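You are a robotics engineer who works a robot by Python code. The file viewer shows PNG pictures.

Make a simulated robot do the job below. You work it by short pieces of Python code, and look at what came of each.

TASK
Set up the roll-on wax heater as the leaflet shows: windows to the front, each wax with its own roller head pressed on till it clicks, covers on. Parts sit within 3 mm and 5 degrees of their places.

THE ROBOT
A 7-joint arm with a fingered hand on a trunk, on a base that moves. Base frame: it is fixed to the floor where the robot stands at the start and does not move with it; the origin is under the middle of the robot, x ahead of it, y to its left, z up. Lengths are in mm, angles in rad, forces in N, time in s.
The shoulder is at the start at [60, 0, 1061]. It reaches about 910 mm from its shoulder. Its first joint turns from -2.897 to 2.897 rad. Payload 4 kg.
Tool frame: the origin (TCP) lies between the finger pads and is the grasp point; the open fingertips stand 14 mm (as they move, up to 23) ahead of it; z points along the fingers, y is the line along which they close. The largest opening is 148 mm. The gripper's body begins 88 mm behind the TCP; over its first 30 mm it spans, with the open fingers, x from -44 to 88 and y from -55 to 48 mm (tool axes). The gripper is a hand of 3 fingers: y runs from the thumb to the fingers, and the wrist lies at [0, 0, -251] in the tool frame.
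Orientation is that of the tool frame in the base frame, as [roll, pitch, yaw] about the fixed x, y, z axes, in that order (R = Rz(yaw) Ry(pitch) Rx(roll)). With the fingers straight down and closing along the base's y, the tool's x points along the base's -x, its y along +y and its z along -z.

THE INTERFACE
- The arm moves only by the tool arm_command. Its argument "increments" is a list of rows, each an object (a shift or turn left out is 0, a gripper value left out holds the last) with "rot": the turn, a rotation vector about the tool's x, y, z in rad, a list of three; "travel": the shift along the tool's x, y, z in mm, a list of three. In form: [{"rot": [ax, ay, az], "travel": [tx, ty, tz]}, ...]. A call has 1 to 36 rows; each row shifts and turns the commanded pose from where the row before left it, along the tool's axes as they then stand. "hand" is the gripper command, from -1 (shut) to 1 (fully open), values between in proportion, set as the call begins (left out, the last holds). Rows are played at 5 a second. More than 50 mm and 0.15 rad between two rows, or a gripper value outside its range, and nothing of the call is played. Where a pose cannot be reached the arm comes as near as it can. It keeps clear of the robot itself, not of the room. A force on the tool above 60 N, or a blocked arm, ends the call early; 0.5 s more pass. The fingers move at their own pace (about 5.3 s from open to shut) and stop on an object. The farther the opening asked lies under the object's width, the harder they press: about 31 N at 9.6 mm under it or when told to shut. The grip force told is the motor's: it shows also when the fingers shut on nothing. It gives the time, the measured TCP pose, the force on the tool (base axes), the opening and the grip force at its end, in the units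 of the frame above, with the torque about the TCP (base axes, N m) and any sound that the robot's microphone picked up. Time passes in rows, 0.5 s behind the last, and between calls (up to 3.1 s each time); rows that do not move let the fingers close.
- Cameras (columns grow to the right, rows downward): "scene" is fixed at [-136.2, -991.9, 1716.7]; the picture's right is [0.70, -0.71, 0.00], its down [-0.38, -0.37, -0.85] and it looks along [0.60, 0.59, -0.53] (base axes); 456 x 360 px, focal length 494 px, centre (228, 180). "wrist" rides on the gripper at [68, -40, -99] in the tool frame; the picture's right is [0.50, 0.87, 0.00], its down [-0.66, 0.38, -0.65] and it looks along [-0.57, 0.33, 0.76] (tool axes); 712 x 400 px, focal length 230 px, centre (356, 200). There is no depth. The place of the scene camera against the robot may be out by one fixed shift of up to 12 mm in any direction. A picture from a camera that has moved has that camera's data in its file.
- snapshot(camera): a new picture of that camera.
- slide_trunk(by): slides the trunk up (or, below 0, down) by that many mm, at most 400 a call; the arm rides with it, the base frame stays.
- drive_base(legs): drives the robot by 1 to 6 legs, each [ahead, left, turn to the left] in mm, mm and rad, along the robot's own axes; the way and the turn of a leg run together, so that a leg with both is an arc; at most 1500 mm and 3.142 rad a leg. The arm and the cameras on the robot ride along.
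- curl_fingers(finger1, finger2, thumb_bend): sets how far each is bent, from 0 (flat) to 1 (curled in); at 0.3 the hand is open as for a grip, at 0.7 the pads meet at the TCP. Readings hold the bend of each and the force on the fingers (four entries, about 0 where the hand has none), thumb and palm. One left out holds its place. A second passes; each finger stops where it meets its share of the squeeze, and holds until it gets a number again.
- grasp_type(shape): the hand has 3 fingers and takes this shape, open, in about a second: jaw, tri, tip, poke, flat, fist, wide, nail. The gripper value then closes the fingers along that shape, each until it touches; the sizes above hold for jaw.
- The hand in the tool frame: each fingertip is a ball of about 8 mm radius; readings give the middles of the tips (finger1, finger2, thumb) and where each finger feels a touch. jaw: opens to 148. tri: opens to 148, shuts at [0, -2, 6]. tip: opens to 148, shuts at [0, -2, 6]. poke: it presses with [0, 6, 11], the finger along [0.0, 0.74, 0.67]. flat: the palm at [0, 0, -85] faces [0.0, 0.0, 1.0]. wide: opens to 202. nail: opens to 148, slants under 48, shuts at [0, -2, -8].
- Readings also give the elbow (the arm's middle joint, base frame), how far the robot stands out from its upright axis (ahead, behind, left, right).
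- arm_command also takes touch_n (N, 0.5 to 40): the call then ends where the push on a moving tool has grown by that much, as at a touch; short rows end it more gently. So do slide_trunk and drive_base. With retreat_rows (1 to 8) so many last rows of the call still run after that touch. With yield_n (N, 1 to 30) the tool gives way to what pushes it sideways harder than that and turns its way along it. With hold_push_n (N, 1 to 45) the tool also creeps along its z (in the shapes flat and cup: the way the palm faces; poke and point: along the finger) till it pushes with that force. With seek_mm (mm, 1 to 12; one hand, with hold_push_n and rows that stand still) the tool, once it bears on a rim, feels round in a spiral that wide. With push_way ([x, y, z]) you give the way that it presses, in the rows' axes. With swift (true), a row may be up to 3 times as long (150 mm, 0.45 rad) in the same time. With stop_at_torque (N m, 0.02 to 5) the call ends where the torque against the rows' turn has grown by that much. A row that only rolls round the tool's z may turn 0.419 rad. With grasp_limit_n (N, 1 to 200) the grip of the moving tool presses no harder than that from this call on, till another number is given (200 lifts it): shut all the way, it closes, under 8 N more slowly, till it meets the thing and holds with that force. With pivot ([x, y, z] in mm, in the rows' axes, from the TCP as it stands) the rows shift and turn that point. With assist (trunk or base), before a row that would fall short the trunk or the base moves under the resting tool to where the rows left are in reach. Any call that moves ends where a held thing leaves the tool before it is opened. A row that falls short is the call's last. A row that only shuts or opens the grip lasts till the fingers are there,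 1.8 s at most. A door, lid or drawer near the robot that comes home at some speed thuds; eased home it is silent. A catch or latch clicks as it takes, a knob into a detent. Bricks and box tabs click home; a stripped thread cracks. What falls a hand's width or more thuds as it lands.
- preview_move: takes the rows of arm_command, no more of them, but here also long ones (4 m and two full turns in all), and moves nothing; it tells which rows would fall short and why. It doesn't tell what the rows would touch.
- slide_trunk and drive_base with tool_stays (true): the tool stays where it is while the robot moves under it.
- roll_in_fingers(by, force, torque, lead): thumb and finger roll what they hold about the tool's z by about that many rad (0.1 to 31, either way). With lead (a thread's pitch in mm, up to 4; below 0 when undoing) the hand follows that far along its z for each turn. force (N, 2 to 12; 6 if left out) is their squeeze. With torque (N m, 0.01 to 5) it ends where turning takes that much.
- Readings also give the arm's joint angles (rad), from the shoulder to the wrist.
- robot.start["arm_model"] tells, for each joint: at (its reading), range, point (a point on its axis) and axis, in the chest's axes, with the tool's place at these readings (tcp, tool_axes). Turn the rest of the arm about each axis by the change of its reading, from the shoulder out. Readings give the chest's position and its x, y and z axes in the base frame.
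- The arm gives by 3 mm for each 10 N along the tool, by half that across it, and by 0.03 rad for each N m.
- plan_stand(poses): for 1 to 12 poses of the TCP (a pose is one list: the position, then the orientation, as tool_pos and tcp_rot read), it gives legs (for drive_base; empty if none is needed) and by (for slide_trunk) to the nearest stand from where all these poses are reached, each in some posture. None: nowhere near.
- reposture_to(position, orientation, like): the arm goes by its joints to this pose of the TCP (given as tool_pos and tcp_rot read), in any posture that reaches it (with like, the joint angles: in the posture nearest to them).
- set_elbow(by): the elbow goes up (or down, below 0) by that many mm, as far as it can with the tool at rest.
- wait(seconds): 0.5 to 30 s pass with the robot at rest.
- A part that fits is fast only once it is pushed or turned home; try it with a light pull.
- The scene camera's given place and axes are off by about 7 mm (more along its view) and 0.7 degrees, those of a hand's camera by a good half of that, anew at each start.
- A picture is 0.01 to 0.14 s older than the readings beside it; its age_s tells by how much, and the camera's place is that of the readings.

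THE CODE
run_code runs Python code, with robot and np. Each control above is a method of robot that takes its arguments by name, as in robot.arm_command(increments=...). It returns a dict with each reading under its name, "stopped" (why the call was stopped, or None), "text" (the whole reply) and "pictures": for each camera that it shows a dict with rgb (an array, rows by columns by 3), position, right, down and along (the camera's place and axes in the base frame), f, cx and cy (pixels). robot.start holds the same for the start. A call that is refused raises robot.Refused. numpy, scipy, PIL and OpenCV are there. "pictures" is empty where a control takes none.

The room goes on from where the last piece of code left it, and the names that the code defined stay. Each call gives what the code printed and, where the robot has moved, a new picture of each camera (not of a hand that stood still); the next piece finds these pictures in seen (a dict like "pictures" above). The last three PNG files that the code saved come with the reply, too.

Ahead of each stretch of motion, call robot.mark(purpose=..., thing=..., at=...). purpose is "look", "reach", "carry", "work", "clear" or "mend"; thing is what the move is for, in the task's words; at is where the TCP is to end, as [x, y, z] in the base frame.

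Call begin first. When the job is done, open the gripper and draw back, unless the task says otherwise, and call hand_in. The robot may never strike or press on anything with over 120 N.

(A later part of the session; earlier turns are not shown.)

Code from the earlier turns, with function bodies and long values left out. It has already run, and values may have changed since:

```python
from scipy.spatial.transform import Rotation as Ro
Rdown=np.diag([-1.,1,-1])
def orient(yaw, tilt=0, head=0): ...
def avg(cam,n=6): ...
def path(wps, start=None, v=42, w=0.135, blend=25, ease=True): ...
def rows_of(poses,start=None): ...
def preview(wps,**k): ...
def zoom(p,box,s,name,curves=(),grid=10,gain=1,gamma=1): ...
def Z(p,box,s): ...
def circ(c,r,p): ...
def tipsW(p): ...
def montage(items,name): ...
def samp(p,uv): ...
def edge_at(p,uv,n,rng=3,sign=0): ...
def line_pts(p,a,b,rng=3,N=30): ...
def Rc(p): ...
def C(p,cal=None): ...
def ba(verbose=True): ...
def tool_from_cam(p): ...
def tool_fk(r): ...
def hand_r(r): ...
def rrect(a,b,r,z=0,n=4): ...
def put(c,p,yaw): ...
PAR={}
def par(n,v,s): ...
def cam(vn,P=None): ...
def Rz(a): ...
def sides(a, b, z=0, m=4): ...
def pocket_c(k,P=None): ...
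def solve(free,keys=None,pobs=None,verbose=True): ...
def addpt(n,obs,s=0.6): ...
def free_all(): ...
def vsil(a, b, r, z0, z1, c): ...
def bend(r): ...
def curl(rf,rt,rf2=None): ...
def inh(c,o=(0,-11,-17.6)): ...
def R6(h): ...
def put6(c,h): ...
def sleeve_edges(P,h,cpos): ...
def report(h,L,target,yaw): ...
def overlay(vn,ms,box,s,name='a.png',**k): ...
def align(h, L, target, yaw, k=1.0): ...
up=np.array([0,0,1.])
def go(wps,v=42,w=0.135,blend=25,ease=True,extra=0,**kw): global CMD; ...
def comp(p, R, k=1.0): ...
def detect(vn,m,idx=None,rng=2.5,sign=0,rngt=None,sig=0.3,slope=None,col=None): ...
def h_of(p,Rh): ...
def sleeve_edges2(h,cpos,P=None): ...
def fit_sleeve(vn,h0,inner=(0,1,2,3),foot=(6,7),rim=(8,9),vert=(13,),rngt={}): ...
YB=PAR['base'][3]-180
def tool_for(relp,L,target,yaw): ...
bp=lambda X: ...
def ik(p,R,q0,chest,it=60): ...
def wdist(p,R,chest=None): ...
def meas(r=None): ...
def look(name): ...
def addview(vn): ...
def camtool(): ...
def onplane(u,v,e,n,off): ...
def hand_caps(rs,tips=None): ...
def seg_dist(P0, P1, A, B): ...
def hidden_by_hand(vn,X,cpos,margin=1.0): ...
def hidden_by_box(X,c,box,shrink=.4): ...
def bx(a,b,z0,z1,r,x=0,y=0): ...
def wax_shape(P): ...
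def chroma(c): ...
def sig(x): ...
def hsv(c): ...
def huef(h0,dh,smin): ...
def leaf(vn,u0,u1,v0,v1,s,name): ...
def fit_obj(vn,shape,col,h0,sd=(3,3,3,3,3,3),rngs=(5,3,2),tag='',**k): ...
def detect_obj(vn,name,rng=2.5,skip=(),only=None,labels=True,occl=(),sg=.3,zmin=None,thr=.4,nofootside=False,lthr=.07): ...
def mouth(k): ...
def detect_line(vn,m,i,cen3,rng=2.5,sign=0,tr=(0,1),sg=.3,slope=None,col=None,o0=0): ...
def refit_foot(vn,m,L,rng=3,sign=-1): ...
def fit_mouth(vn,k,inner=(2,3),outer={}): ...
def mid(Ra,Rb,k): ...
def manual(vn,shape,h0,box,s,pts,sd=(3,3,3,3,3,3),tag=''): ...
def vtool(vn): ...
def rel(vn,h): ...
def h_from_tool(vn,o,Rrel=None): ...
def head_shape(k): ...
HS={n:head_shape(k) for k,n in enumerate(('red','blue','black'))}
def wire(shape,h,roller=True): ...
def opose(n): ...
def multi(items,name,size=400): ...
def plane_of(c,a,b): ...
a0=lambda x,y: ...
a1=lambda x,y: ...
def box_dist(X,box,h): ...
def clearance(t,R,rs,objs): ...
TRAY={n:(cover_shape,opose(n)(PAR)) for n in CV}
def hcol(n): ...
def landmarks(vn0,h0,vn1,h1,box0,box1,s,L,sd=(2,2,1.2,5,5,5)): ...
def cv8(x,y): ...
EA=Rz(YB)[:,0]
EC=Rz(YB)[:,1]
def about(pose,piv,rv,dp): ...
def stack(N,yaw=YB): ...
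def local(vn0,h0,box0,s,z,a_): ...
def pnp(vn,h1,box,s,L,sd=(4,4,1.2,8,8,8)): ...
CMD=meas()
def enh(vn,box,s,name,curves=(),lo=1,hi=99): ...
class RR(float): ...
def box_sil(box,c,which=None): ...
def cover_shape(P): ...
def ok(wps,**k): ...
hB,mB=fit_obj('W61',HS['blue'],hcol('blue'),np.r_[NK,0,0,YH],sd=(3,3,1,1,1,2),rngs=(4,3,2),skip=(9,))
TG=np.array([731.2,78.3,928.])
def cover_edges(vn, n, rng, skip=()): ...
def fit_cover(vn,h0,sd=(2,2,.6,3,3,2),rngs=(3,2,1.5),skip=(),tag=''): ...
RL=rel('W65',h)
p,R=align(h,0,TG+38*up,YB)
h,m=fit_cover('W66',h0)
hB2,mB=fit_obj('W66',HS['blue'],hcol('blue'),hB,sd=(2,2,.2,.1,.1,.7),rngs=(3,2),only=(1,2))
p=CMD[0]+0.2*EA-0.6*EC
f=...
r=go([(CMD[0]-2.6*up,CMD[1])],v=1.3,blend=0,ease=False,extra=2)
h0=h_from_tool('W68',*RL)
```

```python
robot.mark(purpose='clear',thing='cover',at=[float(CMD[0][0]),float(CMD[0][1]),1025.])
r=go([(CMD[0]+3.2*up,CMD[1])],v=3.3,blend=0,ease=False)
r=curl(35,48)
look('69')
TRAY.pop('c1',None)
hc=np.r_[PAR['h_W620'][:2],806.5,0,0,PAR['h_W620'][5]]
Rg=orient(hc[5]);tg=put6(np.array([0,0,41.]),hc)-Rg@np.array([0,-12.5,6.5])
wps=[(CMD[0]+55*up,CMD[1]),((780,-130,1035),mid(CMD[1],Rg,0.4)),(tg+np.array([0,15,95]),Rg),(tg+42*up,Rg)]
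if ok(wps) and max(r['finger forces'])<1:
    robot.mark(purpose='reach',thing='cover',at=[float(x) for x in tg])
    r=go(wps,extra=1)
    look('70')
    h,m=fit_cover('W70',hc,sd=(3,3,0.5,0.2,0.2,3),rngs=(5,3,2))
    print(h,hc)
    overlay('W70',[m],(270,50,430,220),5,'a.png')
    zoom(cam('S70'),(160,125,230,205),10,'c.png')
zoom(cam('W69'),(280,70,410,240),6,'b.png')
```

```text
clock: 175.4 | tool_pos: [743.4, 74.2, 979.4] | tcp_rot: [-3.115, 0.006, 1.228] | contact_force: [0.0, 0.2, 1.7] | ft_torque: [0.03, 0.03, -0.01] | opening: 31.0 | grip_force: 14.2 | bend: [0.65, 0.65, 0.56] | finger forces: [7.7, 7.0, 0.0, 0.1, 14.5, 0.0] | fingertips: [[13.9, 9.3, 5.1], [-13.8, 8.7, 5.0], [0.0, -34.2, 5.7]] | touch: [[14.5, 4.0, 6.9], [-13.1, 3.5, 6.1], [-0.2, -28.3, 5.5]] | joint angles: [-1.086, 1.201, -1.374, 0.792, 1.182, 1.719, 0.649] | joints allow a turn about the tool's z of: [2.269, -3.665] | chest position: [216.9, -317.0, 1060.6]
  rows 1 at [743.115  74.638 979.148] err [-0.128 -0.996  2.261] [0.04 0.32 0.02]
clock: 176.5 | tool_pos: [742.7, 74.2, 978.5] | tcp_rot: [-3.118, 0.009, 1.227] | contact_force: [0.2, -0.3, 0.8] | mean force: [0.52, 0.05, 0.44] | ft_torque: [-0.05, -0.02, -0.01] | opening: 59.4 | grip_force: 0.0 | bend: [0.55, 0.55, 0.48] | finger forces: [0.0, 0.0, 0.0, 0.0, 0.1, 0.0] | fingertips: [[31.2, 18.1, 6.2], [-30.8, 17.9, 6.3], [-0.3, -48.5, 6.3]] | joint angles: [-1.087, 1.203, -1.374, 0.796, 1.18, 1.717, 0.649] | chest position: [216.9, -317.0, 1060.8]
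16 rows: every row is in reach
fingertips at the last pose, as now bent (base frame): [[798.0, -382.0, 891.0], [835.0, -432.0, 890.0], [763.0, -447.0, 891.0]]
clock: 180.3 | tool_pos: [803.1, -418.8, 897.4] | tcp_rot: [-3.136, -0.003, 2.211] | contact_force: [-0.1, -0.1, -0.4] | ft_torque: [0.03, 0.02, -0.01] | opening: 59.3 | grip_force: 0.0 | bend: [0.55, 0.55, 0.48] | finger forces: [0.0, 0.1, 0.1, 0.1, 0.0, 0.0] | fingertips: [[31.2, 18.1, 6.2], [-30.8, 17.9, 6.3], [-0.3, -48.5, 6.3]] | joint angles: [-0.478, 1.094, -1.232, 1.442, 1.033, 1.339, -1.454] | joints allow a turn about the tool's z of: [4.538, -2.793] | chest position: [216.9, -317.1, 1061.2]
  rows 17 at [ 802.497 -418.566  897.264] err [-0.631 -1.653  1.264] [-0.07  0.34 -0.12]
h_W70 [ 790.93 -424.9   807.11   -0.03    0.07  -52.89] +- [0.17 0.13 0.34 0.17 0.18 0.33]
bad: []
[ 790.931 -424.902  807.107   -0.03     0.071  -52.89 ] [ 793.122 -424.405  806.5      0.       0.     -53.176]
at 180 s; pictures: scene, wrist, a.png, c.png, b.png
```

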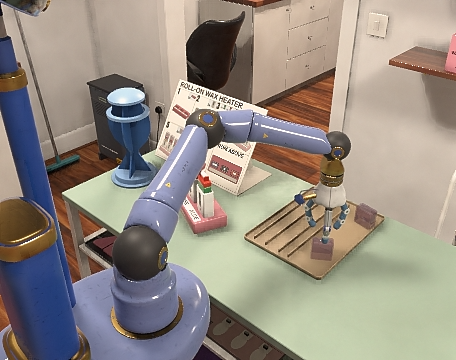

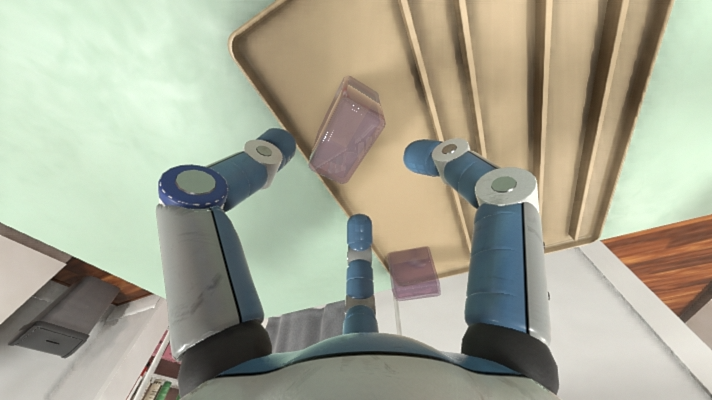

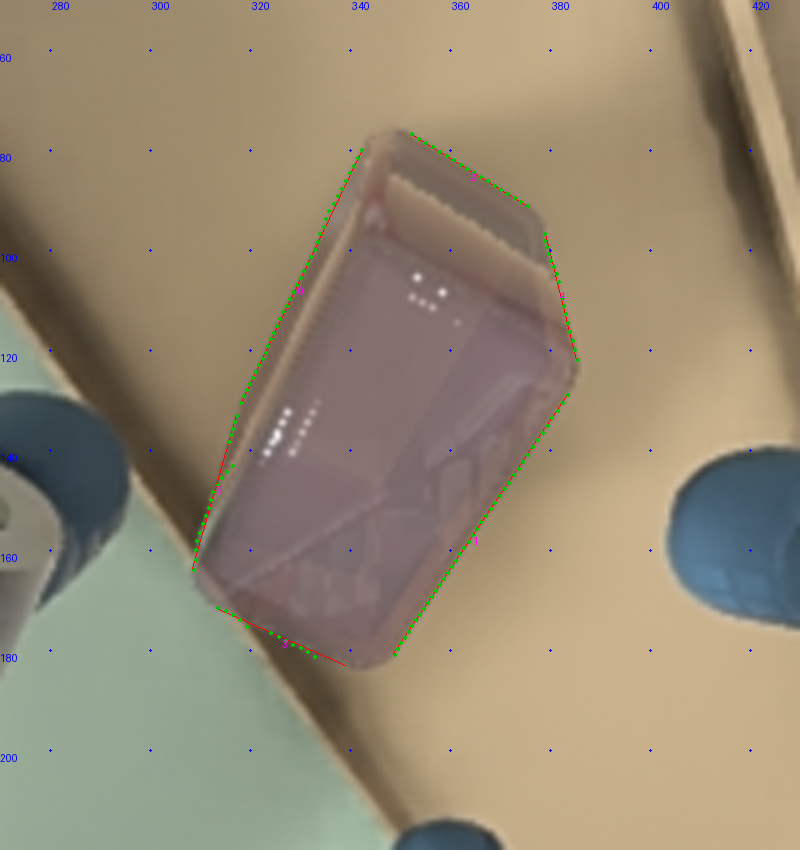

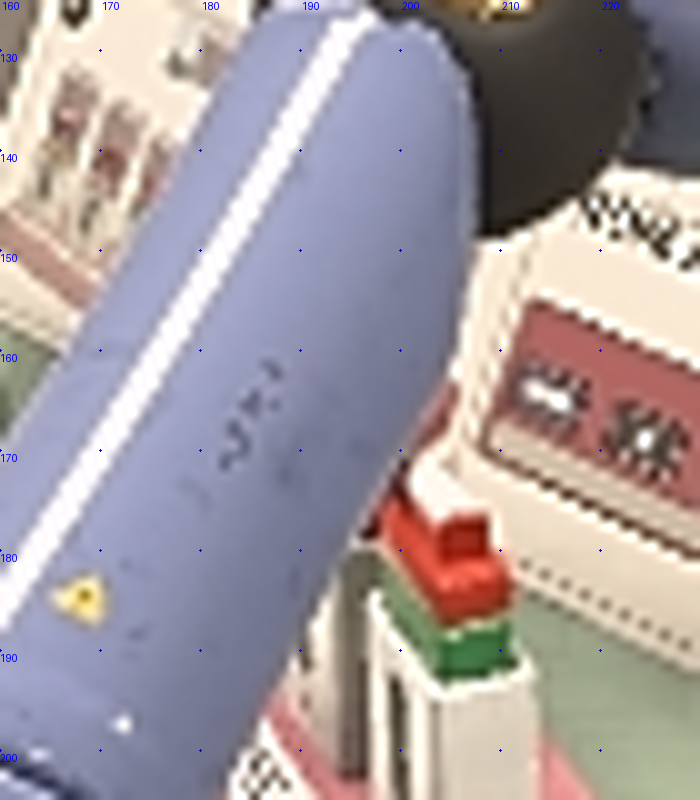

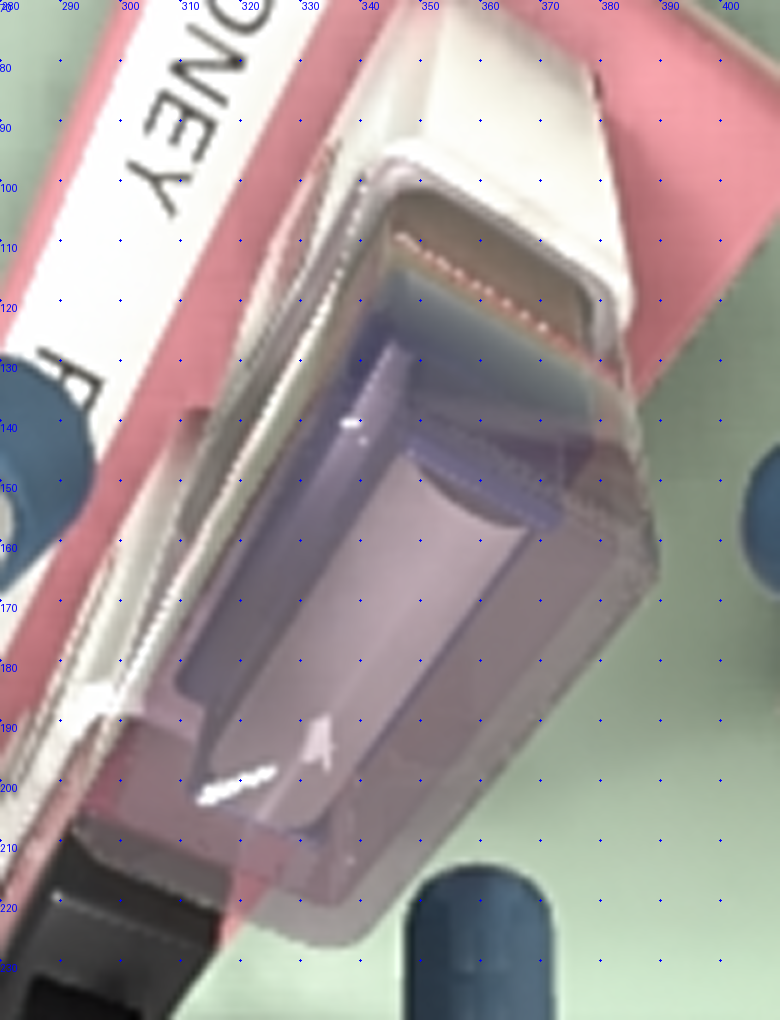

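```python
hc=np.array([h[0],h[1],806.5,0,0,h[5]])
Rg=orient(hc[5]);tg=put6(np.array([0,0,41.]),hc)-Rg@np.array([0,-12,6.5])
p,R=comp(tg,Rg,0.7)
r=go([(p+22*up,R),(p,R)],v=14,blend=8,extra=0)
r=curl(16,31)
look('71')
h,m=fit_cover('W71',hc,sd=(3,3,0.7,1,1,3),rngs=(5,3,2))
RL=rel('W71',h);print(h,RL[0],np.degrees(Ro.from_matrix(RL[1]@Rdown).as_rotvec()))
overlay('W71',[m],(280,80,410,240),6,'a.png')
hK,mK=fit_obj('W51',HS['black'],hcol('black'),np.r_[700.5,-1,949,0,0,YB],sd=(3,3,1,1,1,2),rngs=(4,3,2))
overlay('W51',[mK],(290,90,410,230),6,'b.png',gamma=0.7)
```

```text
clock: 181.8 | tool_pos: [800.5, -418.6, 855.3] | tcp_rot: [-3.135, -0.002, 2.22] | contact_force: [0.1, -0.1, 0.7] | ft_torque: [0.0, -0.02, 0.01] | opening: 59.3 | grip_force: 0.0 | bend: [0.55, 0.55, 0.48] | finger forces: [0.0, 0.0, 0.0, 0.0, 0.0, 0.0] | fingertips: [[31.2, 18.1, 6.2], [-30.8, 17.9, 6.3], [-0.3, -48.5, 6.3]] | joint angles: [-0.469, 1.134, -1.169, 1.482, 1.068, 1.253, -1.487] | joints allow a turn about the tool's z of: [4.538, -2.793] | chest position: [217.0, -317.1, 1061.2]
  rows 5 at [ 799.732 -418.23   854.966] err [-1.211 -1.726  1.851] [-0.17  0.63 -0.02]
clock: 183.1 | tool_pos: [800.6, -418.6, 855.0] | tcp_rot: [-3.135, -0.002, 2.22] | contact_force: [-0.2, -0.1, -0.4] | mean force: [-0.09, 0.12, 0.09] | ft_torque: [-0.03, -0.01, 0.0] | opening: 30.4 | grip_force: 13.9 | bend: [0.67, 0.67, 0.56] | finger forces: [6.9, 7.3, 0.0, 0.0, 14.3, 0.0] | fingertips: [[12.2, 9.3, 5.7], [-12.3, 7.4, 4.1], [0.1, -35.1, 5.6]] | touch: [[11.2, 2.7, 5.3], [-12.3, 2.6, 5.1], [0.2, -30.0, 6.9]] | joint angles: [-0.468, 1.134, -1.168, 1.482, 1.068, 1.253, -1.487] | chest position: [217.0, -317.1, 1061.1]
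h_W71 [ 790.71 -425.51  807.52    1.11   -2.21  -53.67] +- [0.17 0.16 0.3  0.32 0.39 0.33]
bad: [(('W71', 'h_W71@W71', 5), 0.67)]
[ 790.712 -425.512  807.524    1.107   -2.205  -53.673] [ -0.471 -11.367  47.205] [-2.821 -0.58   0.839]
h_W51 [ 700.12   -2.33  947.91    0.43    0.34 -109.87] +- [0.17 0.23 0.42 0.39 0.42 0.42]
bad: [(('W51', 'h_W51@W51', 0), 0.73), (('W51', 'h_W51@W51', 4), 0.7), (('W51', 'h_W51@W51', 5), 1.0), (('W51', 'h_W51@W51', 9), 1.02), (('W51', 'h_W51@W51', 15), 0.94)]
at 183 s; pictures: scene, wrist, a.png, b.png
```

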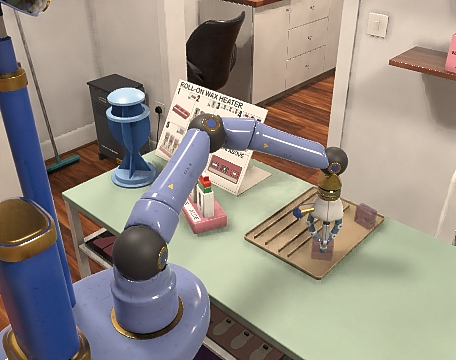

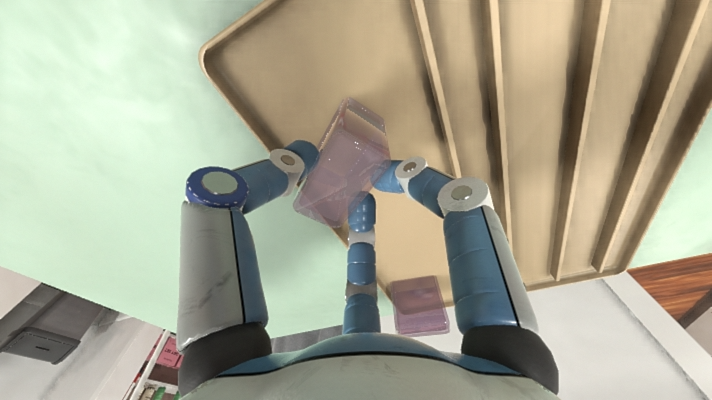

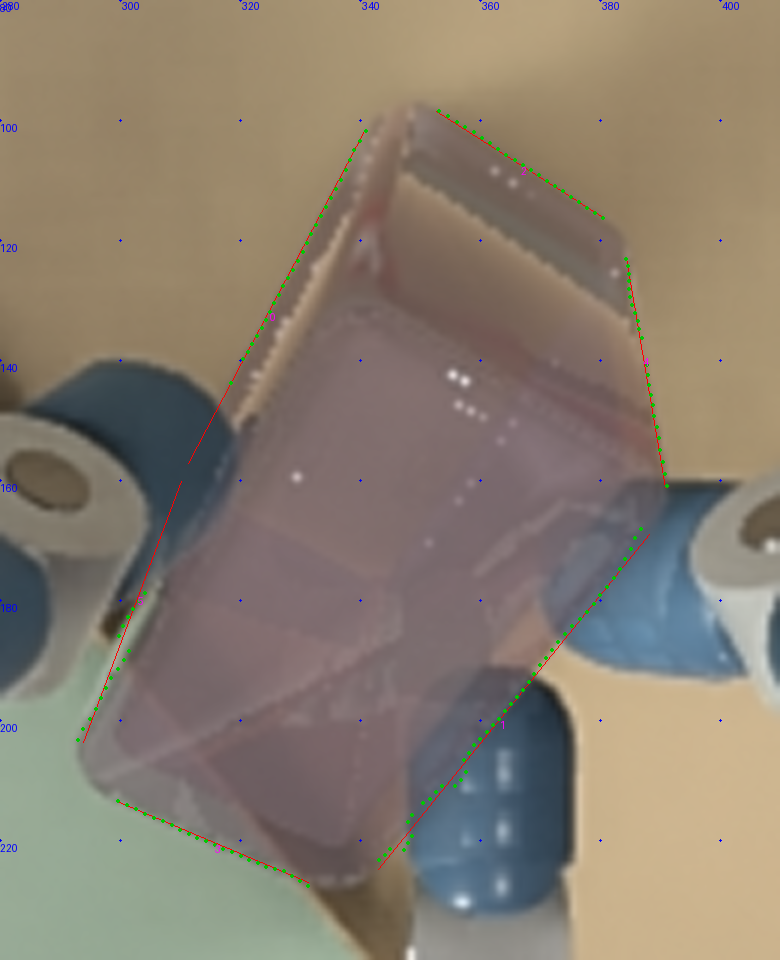

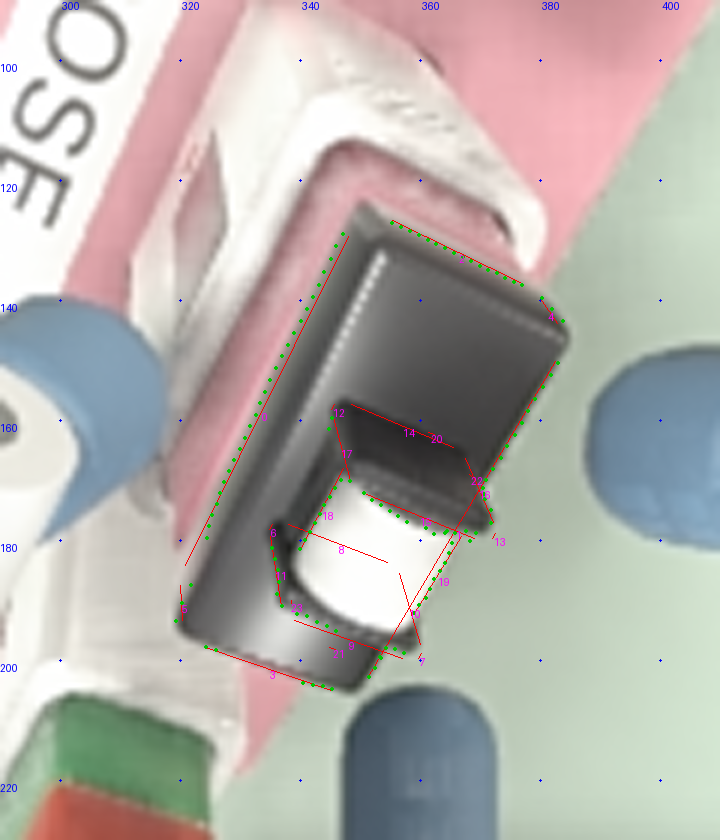

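```python
TG=np.array([700.2,-2.1,928.]);YT=-110.4
pT,RT=tool_for(RL,0,TG,YT);print(pT,wdist(pT+58*up,RT),np.degrees(Ro.from_matrix(RT@CMD[1].T).as_rotvec()))
wps=[(CMD[0]+95*up,CMD[1]),((780,-230,1052),mid(CMD[1],RT,0.5)),(pT+np.array([18,-35,88]),RT),(pT+56*up,RT)]
if ok(wps):
    robot.mark(purpose='carry',thing='cover',at=[float(x) for x in pT])
    r=go(wps,extra=1)
    look('72')
    h0=h_from_tool('W72',*RL);report(h0,0,TG,YT)
    h,m=fit_cover('W72',h0);report(h,0,TG,YT);print('roll,pitch',Rz(YB).T[:2,:2]@h[3:5])
    overlay('W72',[m],(280,60,410,240),5,'a.png')
    zoom(cam('W72'),(300,60,400,170),8,'b.png',stack(TG+20*up,YT)+wire(HS['black'],hK))
    zoom(cam('S72'),(160,115,230,195),10,'c.png')
```

```text
[713.077  -6.697 974.592] 584.208646980274 [  0.245   3.24  -56.741]
15 rows: every row is in reach
fingertips at the last pose, as now bent (base frame): [[726.0, 1.0, 1027.0], [717.0, -21.0, 1028.0], [680.0, 5.0, 1028.0]]
clock: 186.5 | tool_pos: [713.6, -7.3, 1031.2] | tcp_rot: [-3.088, -0.013, 1.23] | contact_force: [0.1, 0.2, -0.7] | ft_torque: [-0.04, -0.01, 0.05] | opening: 30.4 | grip_force: 14.2 | bend: [0.67, 0.67, 0.55] | finger forces: [7.1, 7.3, 0.0, 0.0, 14.3, 0.0] | fingertips: [[11.4, 10.2, 4.4], [-11.2, 8.7, 3.2], [0.3, -33.6, 5.3]] | touch: [[13.1, 4.0, 4.6], [-11.3, 2.6, 4.6], [-0.4, -29.5, 5.4]] | joint angles: [-1.237, 1.045, -1.491, 1.21, 1.082, 1.73, 0.365] | joints allow a turn about the tool's z of: [2.618, -3.665] | chest position: [217.0, -317.1, 1061.0]
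  rows 16 at [ 713.658   -7.265 1031.637] err [ 0.582 -0.568  1.045] [0.17 0.24 0.03]
foot [700.583  -2.541 985.113] off target (along, across, up) [ 0.28   0.513 57.113] tilt [0.166 0.241] yaw off 0.0341374251492681
h_W72 [ 701.43   -3.05  986.11   -0.64   -0.27 -111.69] +- [0.15 0.18 0.27 0.44 0.25 0.31]
bad: []
foot [701.426  -3.053 986.109] off target (along, across, up) [ 0.466  1.481 58.109] tilt [-0.642 -0.266] yaw off -1.2918478117434233
roll,pitch [ 0.481 -0.501]
at 187 s; pictures: scene, wrist, a.png, b.png, c.png
```

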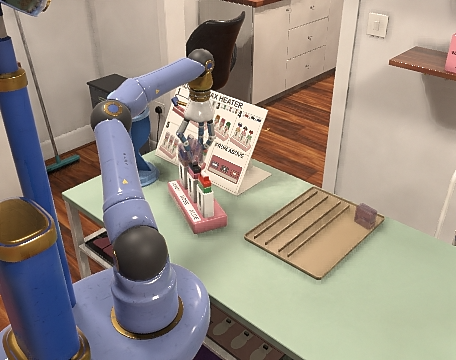

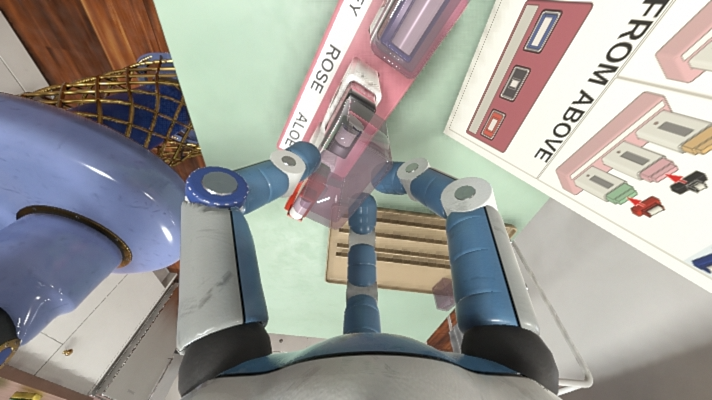

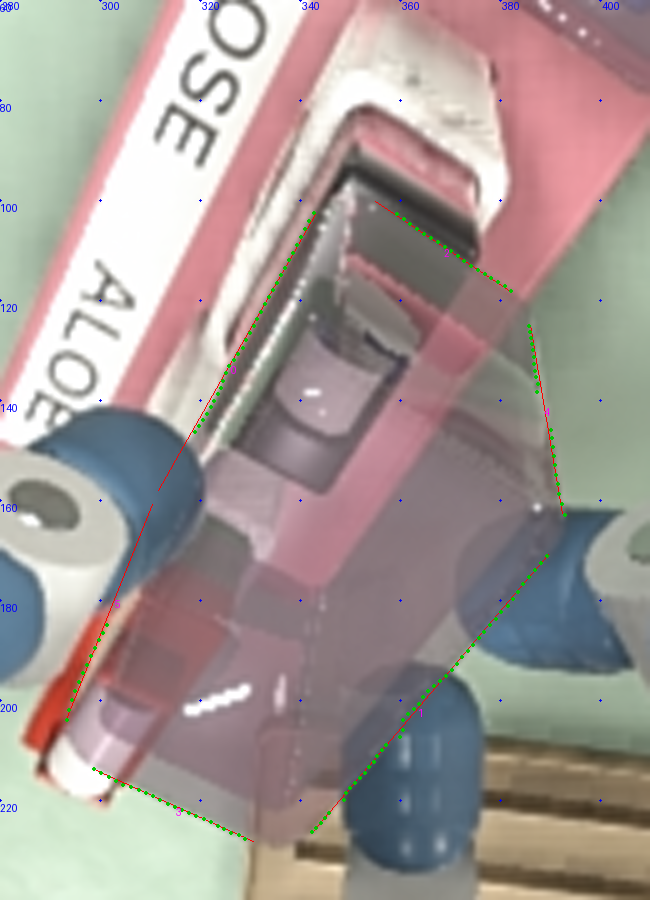

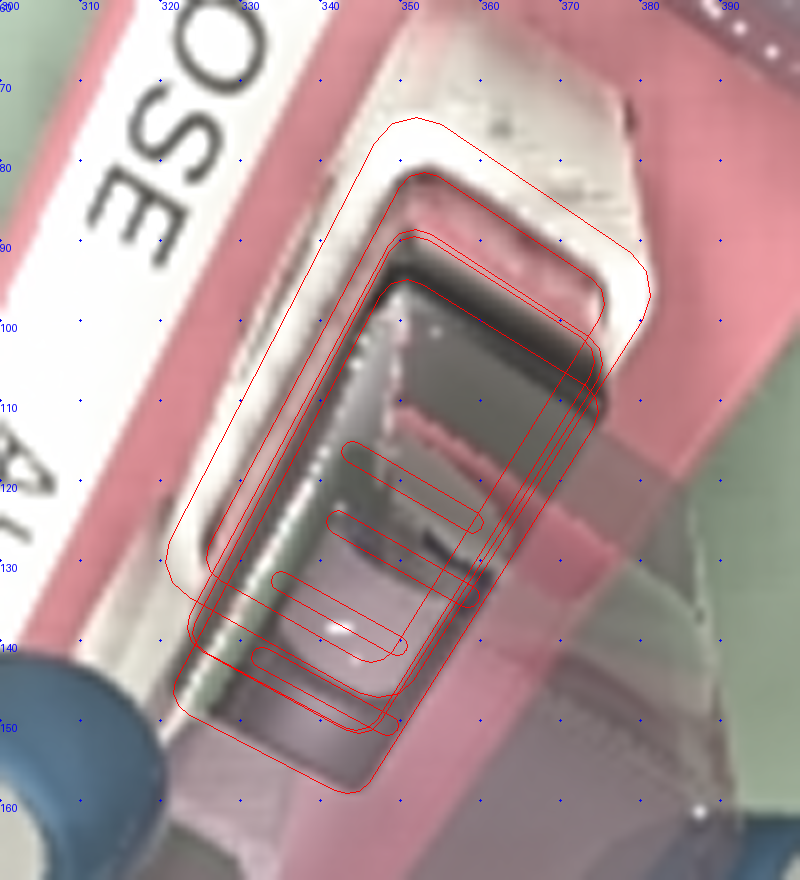

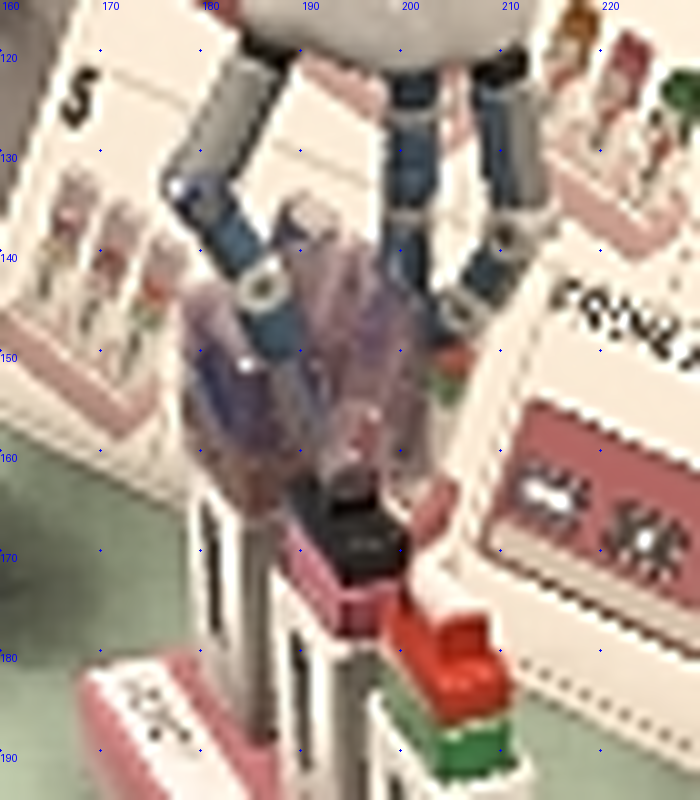

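```python
RL=rel('W72',h)
p,R=align(h,0,TG+38.5*up,YT)
r=go([(p+12*up,R),(p,R)],v=6,blend=4,ease=False,extra=1)
look('73')
h0=h_from_tool('W73',*RL);report(h0,0,TG,YT)
h,m=fit_cover('W73',h0,rngs=(2,1.5));report(h,0,TG,YT)
overlay('W73',[m],(280,60,410,240),5,'a.png')
zoom(cam('W73'),(300,70,400,180),8,'b.png',stack(TG+20*up,YT)+wire(HS['black'],hK)[:2])
```

```text
clock: 187.6 | tool_pos: [712.4, -7.0, 1012.6] | tcp_rot: [-3.08, -0.016, 1.248] | contact_force: [0.5, 1.0, -0.5] | ft_torque: [-0.02, -0.01, 0.02] | opening: 30.4 | grip_force: 13.9 | bend: [0.67, 0.67, 0.55] | finger forces: [7.1, 7.4, 0.0, 0.0, 14.3, 0.0] | fingertips: [[11.4, 10.2, 4.4], [-11.2, 8.7, 3.2], [0.3, -33.6, 5.3]] | touch: [[12.2, 3.5, 4.6], [-12.2, 3.2, 4.5], [-0.3, -28.8, 5.0]] | joint angles: [-1.251, 1.058, -1.47, 1.258, 1.089, 1.689, 0.328] | joints allow a turn about the tool's z of: [2.618, -3.665] | chest position: [216.9, -316.9, 1061.0]
  rows 5 at [ 711.481   -7.184 1012.379] err [-0.666 -1.211  1.494] [-0.11  0.31 -0.2 ]
foot [698.897  -2.906 966.953] off target (along, across, up) [ 1.21  -0.941 38.953] tilt [-0.267  0.07 ] yaw off -0.23163263809854584
h_W73 [ 699.     -1.9   967.46    0.72   -0.12 -110.15] +- [0.16 0.21 0.3  0.48 0.26 0.43]
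bad: [(('W73', 'h_W73@W73', 4), 0.63)]
foot [699.     -1.896 967.465] off target (along, across, up) [ 0.227 -1.196 39.465] tilt [ 0.717 -0.124] yaw off 0.2544523669407255
at 188 s; pictures: scene, wrist, a.png, b.png
```

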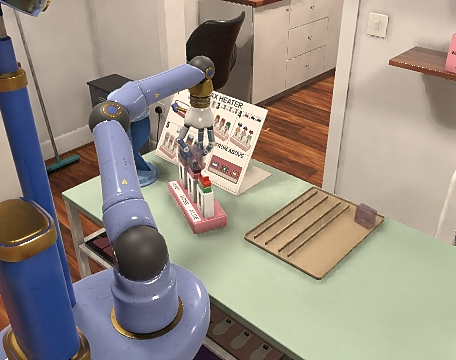

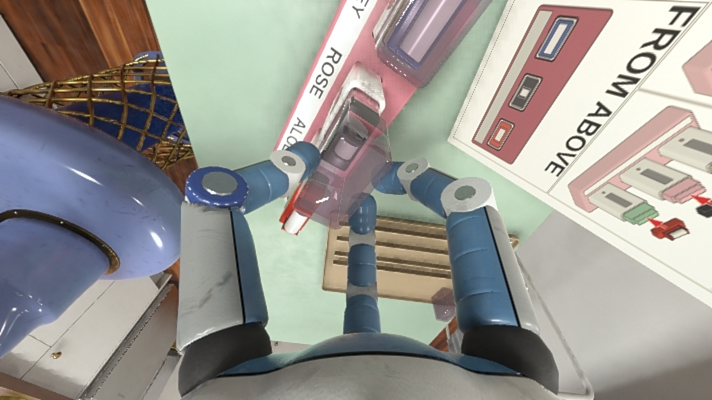

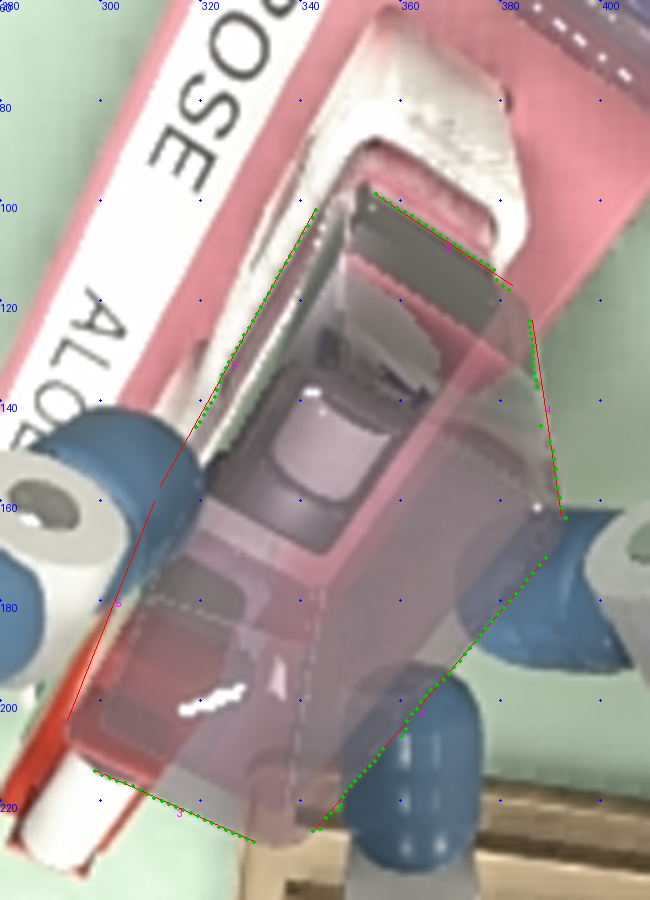

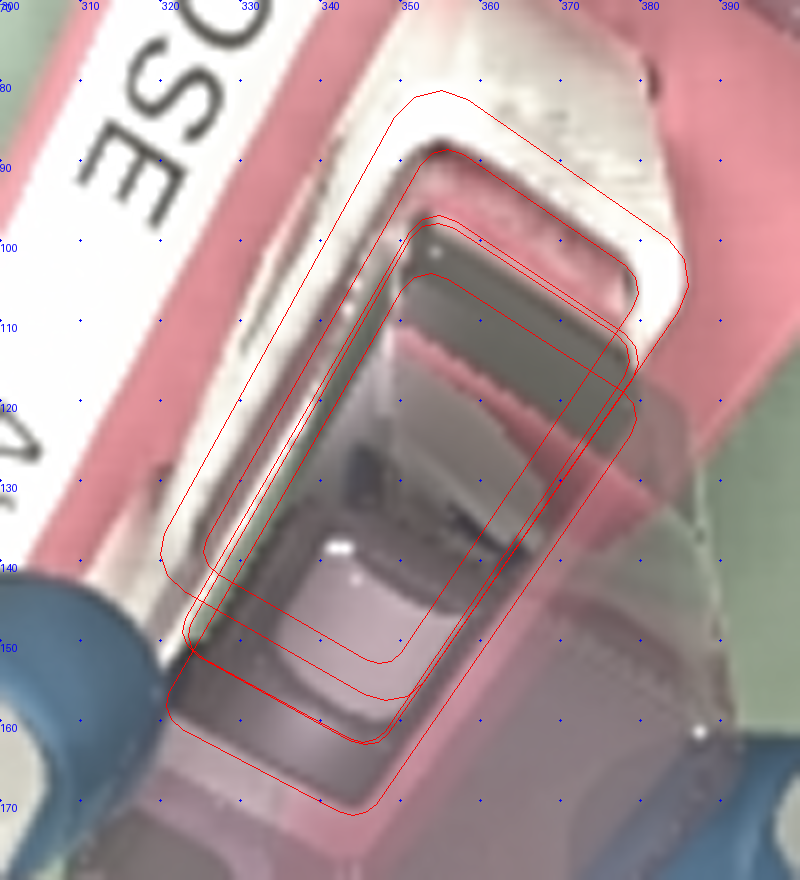

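```python
p=CMD[0]-1.3*EA+0.7*EC
r=go([(p-2*up,CMD[1]),(p-11*up,CMD[1])],v=2,blend=0,ease=False,extra=0)
f=np.array(r['contact_force'])
if f[2]<2.5:
    r=go([(p-23*up,CMD[1])],v=3,blend=0,ease=False,extra=0);f=np.array(r['contact_force'])
if f[2]<2.5:
    r=go([(p-37*up,CMD[1])],v=4,blend=0,ease=False,extra=2)
look('74')
h0=h_from_tool('W74',*RL);report(h0,0,TG,YT)
zoom(cam('W74'),(280,70,410,240),6,'a.png')
zoom(cam('S74'),(160,125,230,205),10,'c.png')
```

```text
clock: 189.2 | tool_pos: [713.5, -6.5, 1001.4] | tcp_rot: [-3.08, -0.016, 1.245] | contact_force: [-0.3, 0.0, 0.4] | ft_torque: [0.0, 0.01, -0.02] | opening: 30.4 | grip_force: 13.4 | bend: [0.67, 0.67, 0.55] | finger forces: [6.9, 7.3, 0.0, 0.1, 14.4, 0.1] | fingertips: [[11.4, 10.2, 4.4], [-11.2, 8.7, 3.2], [0.3, -33.6, 5.3]] | touch: [[12.1, 4.2, 4.2], [-12.3, 3.2, 4.8], [0.2, -29.3, 5.2]] | joint angles: [-1.25, 1.07, -1.454, 1.269, 1.096, 1.67, 0.325] | joints allow a turn about the tool's z of: [2.618, -3.665] | chest position: [217.0, -316.9, 1061.0]
  rows 6 at [ 713.291   -6.919 1001.478] err [ 0.018 -1.902  1.593] [-0.07  0.31 -0.31]
clock: 190.2 | tool_pos: [713.7, -6.9, 990.0] | tcp_rot: [-3.08, -0.016, 1.245] | contact_force: [-0.7, 0.7, -0.6] | ft_torque: [0.0, -0.01, 0.01] | opening: 30.4 | grip_force: 14.5 | bend: [0.67, 0.67, 0.55] | finger forces: [7.1, 7.3, 0.0, 0.0, 14.4, 0.1] | fingertips: [[11.4, 10.2, 4.4], [-11.2, 8.7, 3.2], [0.3, -33.6, 5.3]] | touch: [[10.8, 4.9, 5.1], [-12.5, 2.9, 5.3], [0.2, -28.7, 5.9]] | joint angles: [-1.257, 1.08, -1.442, 1.293, 1.101, 1.646, 0.316] | joints allow a turn about the tool's z of: [2.793, -3.665] | chest position: [216.9, -316.9, 1061.0]
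  rows 4 at [713.206  -6.694 990.783] err [-0.067 -1.676  2.898] [-0.11  0.3  -0.31]
clock: 191.5 | tool_pos: [713.5, -5.9, 976.8] | tcp_rot: [-3.08, -0.018, 1.245] | contact_force: [0.8, 0.4, 4.5] | mean force: [-0.03, 0.58, 3.34] | ft_torque: [0.01, 0.07, -0.01] | opening: 30.4 | grip_force: 15.3 | bend: [0.67, 0.67, 0.55] | finger forces: [7.1, 7.7, 0.1, 0.0, 15.2, 0.1] | fingertips: [[11.4, 10.2, 4.4], [-12.1, 8.3, 2.4], [0.3, -33.6, 5.3]] | touch: [[11.1, 4.0, 5.4], [-11.9, 3.8, 6.5], [0.9, -28.8, 4.7]] | joint angles: [-1.26, 1.093, -1.426, 1.314, 1.108, 1.62, 0.307] | joints allow a turn about the tool's z of: [2.793, -3.665] | chest position: [216.7, -317.0, 1061.1]
  rows 6 at [713.264  -6.199 976.943] err [-0.009 -1.181  3.058] [-0.06  0.28 -0.28]
foot [700.712  -1.867 931.513] off target (along, across, up) [-0.397  0.398  3.513] tilt [-0.222  0.037] yaw off -0.3131605661993717
at 192 s; pictures: scene, wrist, a.png, c.png
```

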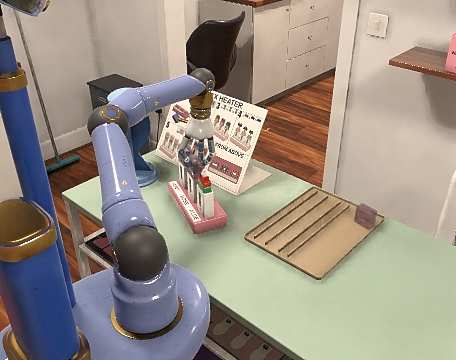

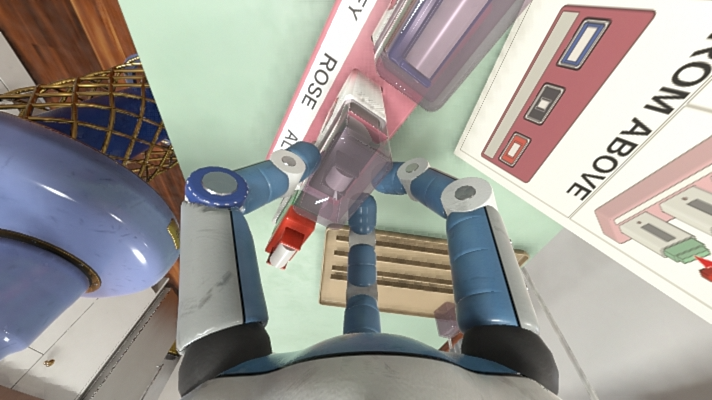

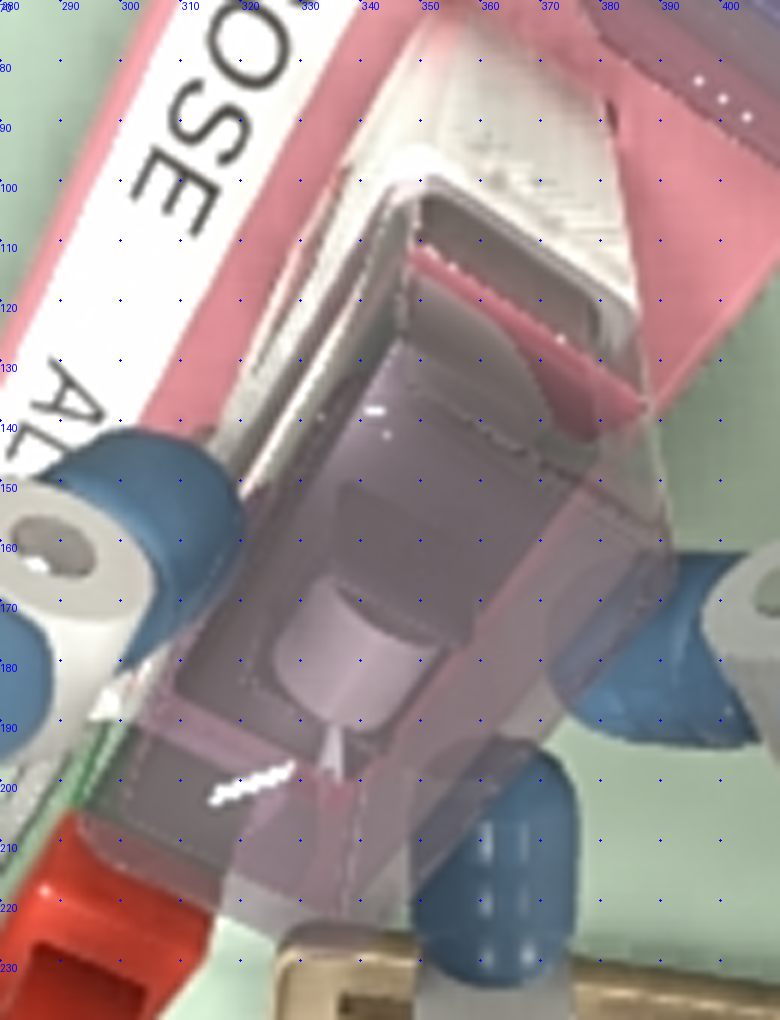

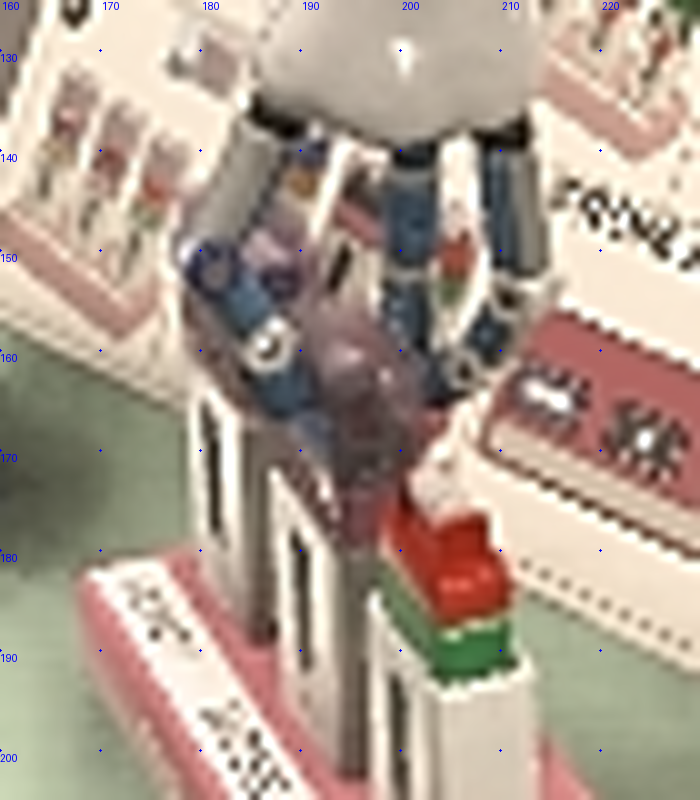

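```python
robot.mark(purpose='work',thing='cover',at=[float(x) for x in CMD[0]])
r=go([(CMD[0]-5*up,CMD[1])],v=1.7,blend=0,ease=False,extra=2)
look('75')
h0=h_from_tool('W75',*RL);report(h0,0,TG,YT)
zoom(cam('W75'),(280,70,410,240),6,'a.png')
zoom(cam('W75'),(360,0,540,120),6,'b.png')
zoom(cam('W61'),(280,180,345,275),10,'c.png')
```

```text
clock: 192.8 | tool_pos: [712.8, -5.7, 972.5] | tcp_rot: [-3.077, -0.018, 1.247] | contact_force: [-1.1, 0.6, 5.6] | mean force: [-0.37, -0.01, 7.41] | ft_torque: [0.03, 0.09, -0.09] | opening: 33.0 | grip_force: 12.6 | bend: [0.62, 0.63, 0.57] | finger forces: [7.0, 4.8, 0.1, 0.0, 12.4, 0.0] | fingertips: [[18.3, 10.1, 8.1], [-17.0, 10.6, 7.1], [-0.2, -34.1, 7.3]] | touch: [[19.0, 5.5, 7.3], [-17.4, 4.1, 7.3], [0.6, -29.2, 7.5]] | joint angles: [-1.264, 1.107, -1.438, 1.323, 1.124, 1.623, 0.3] | joints allow a turn about the tool's z of: [2.793, -3.665] | chest position: [216.5, -317.2, 1060.4]
  rows 5 at [713.149  -6.75  972.863] err [-0.124 -1.733  3.978] [-0.06  0.44 -0.24]
foot [700.467  -2.427 927.469] off target (along, across, up) [ 0.213  0.364 -0.531] tilt [-0.221  0.198] yaw off -0.2712853618263722
at 193 s; pictures: scene, wrist, a.png, b.png, c.png
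```

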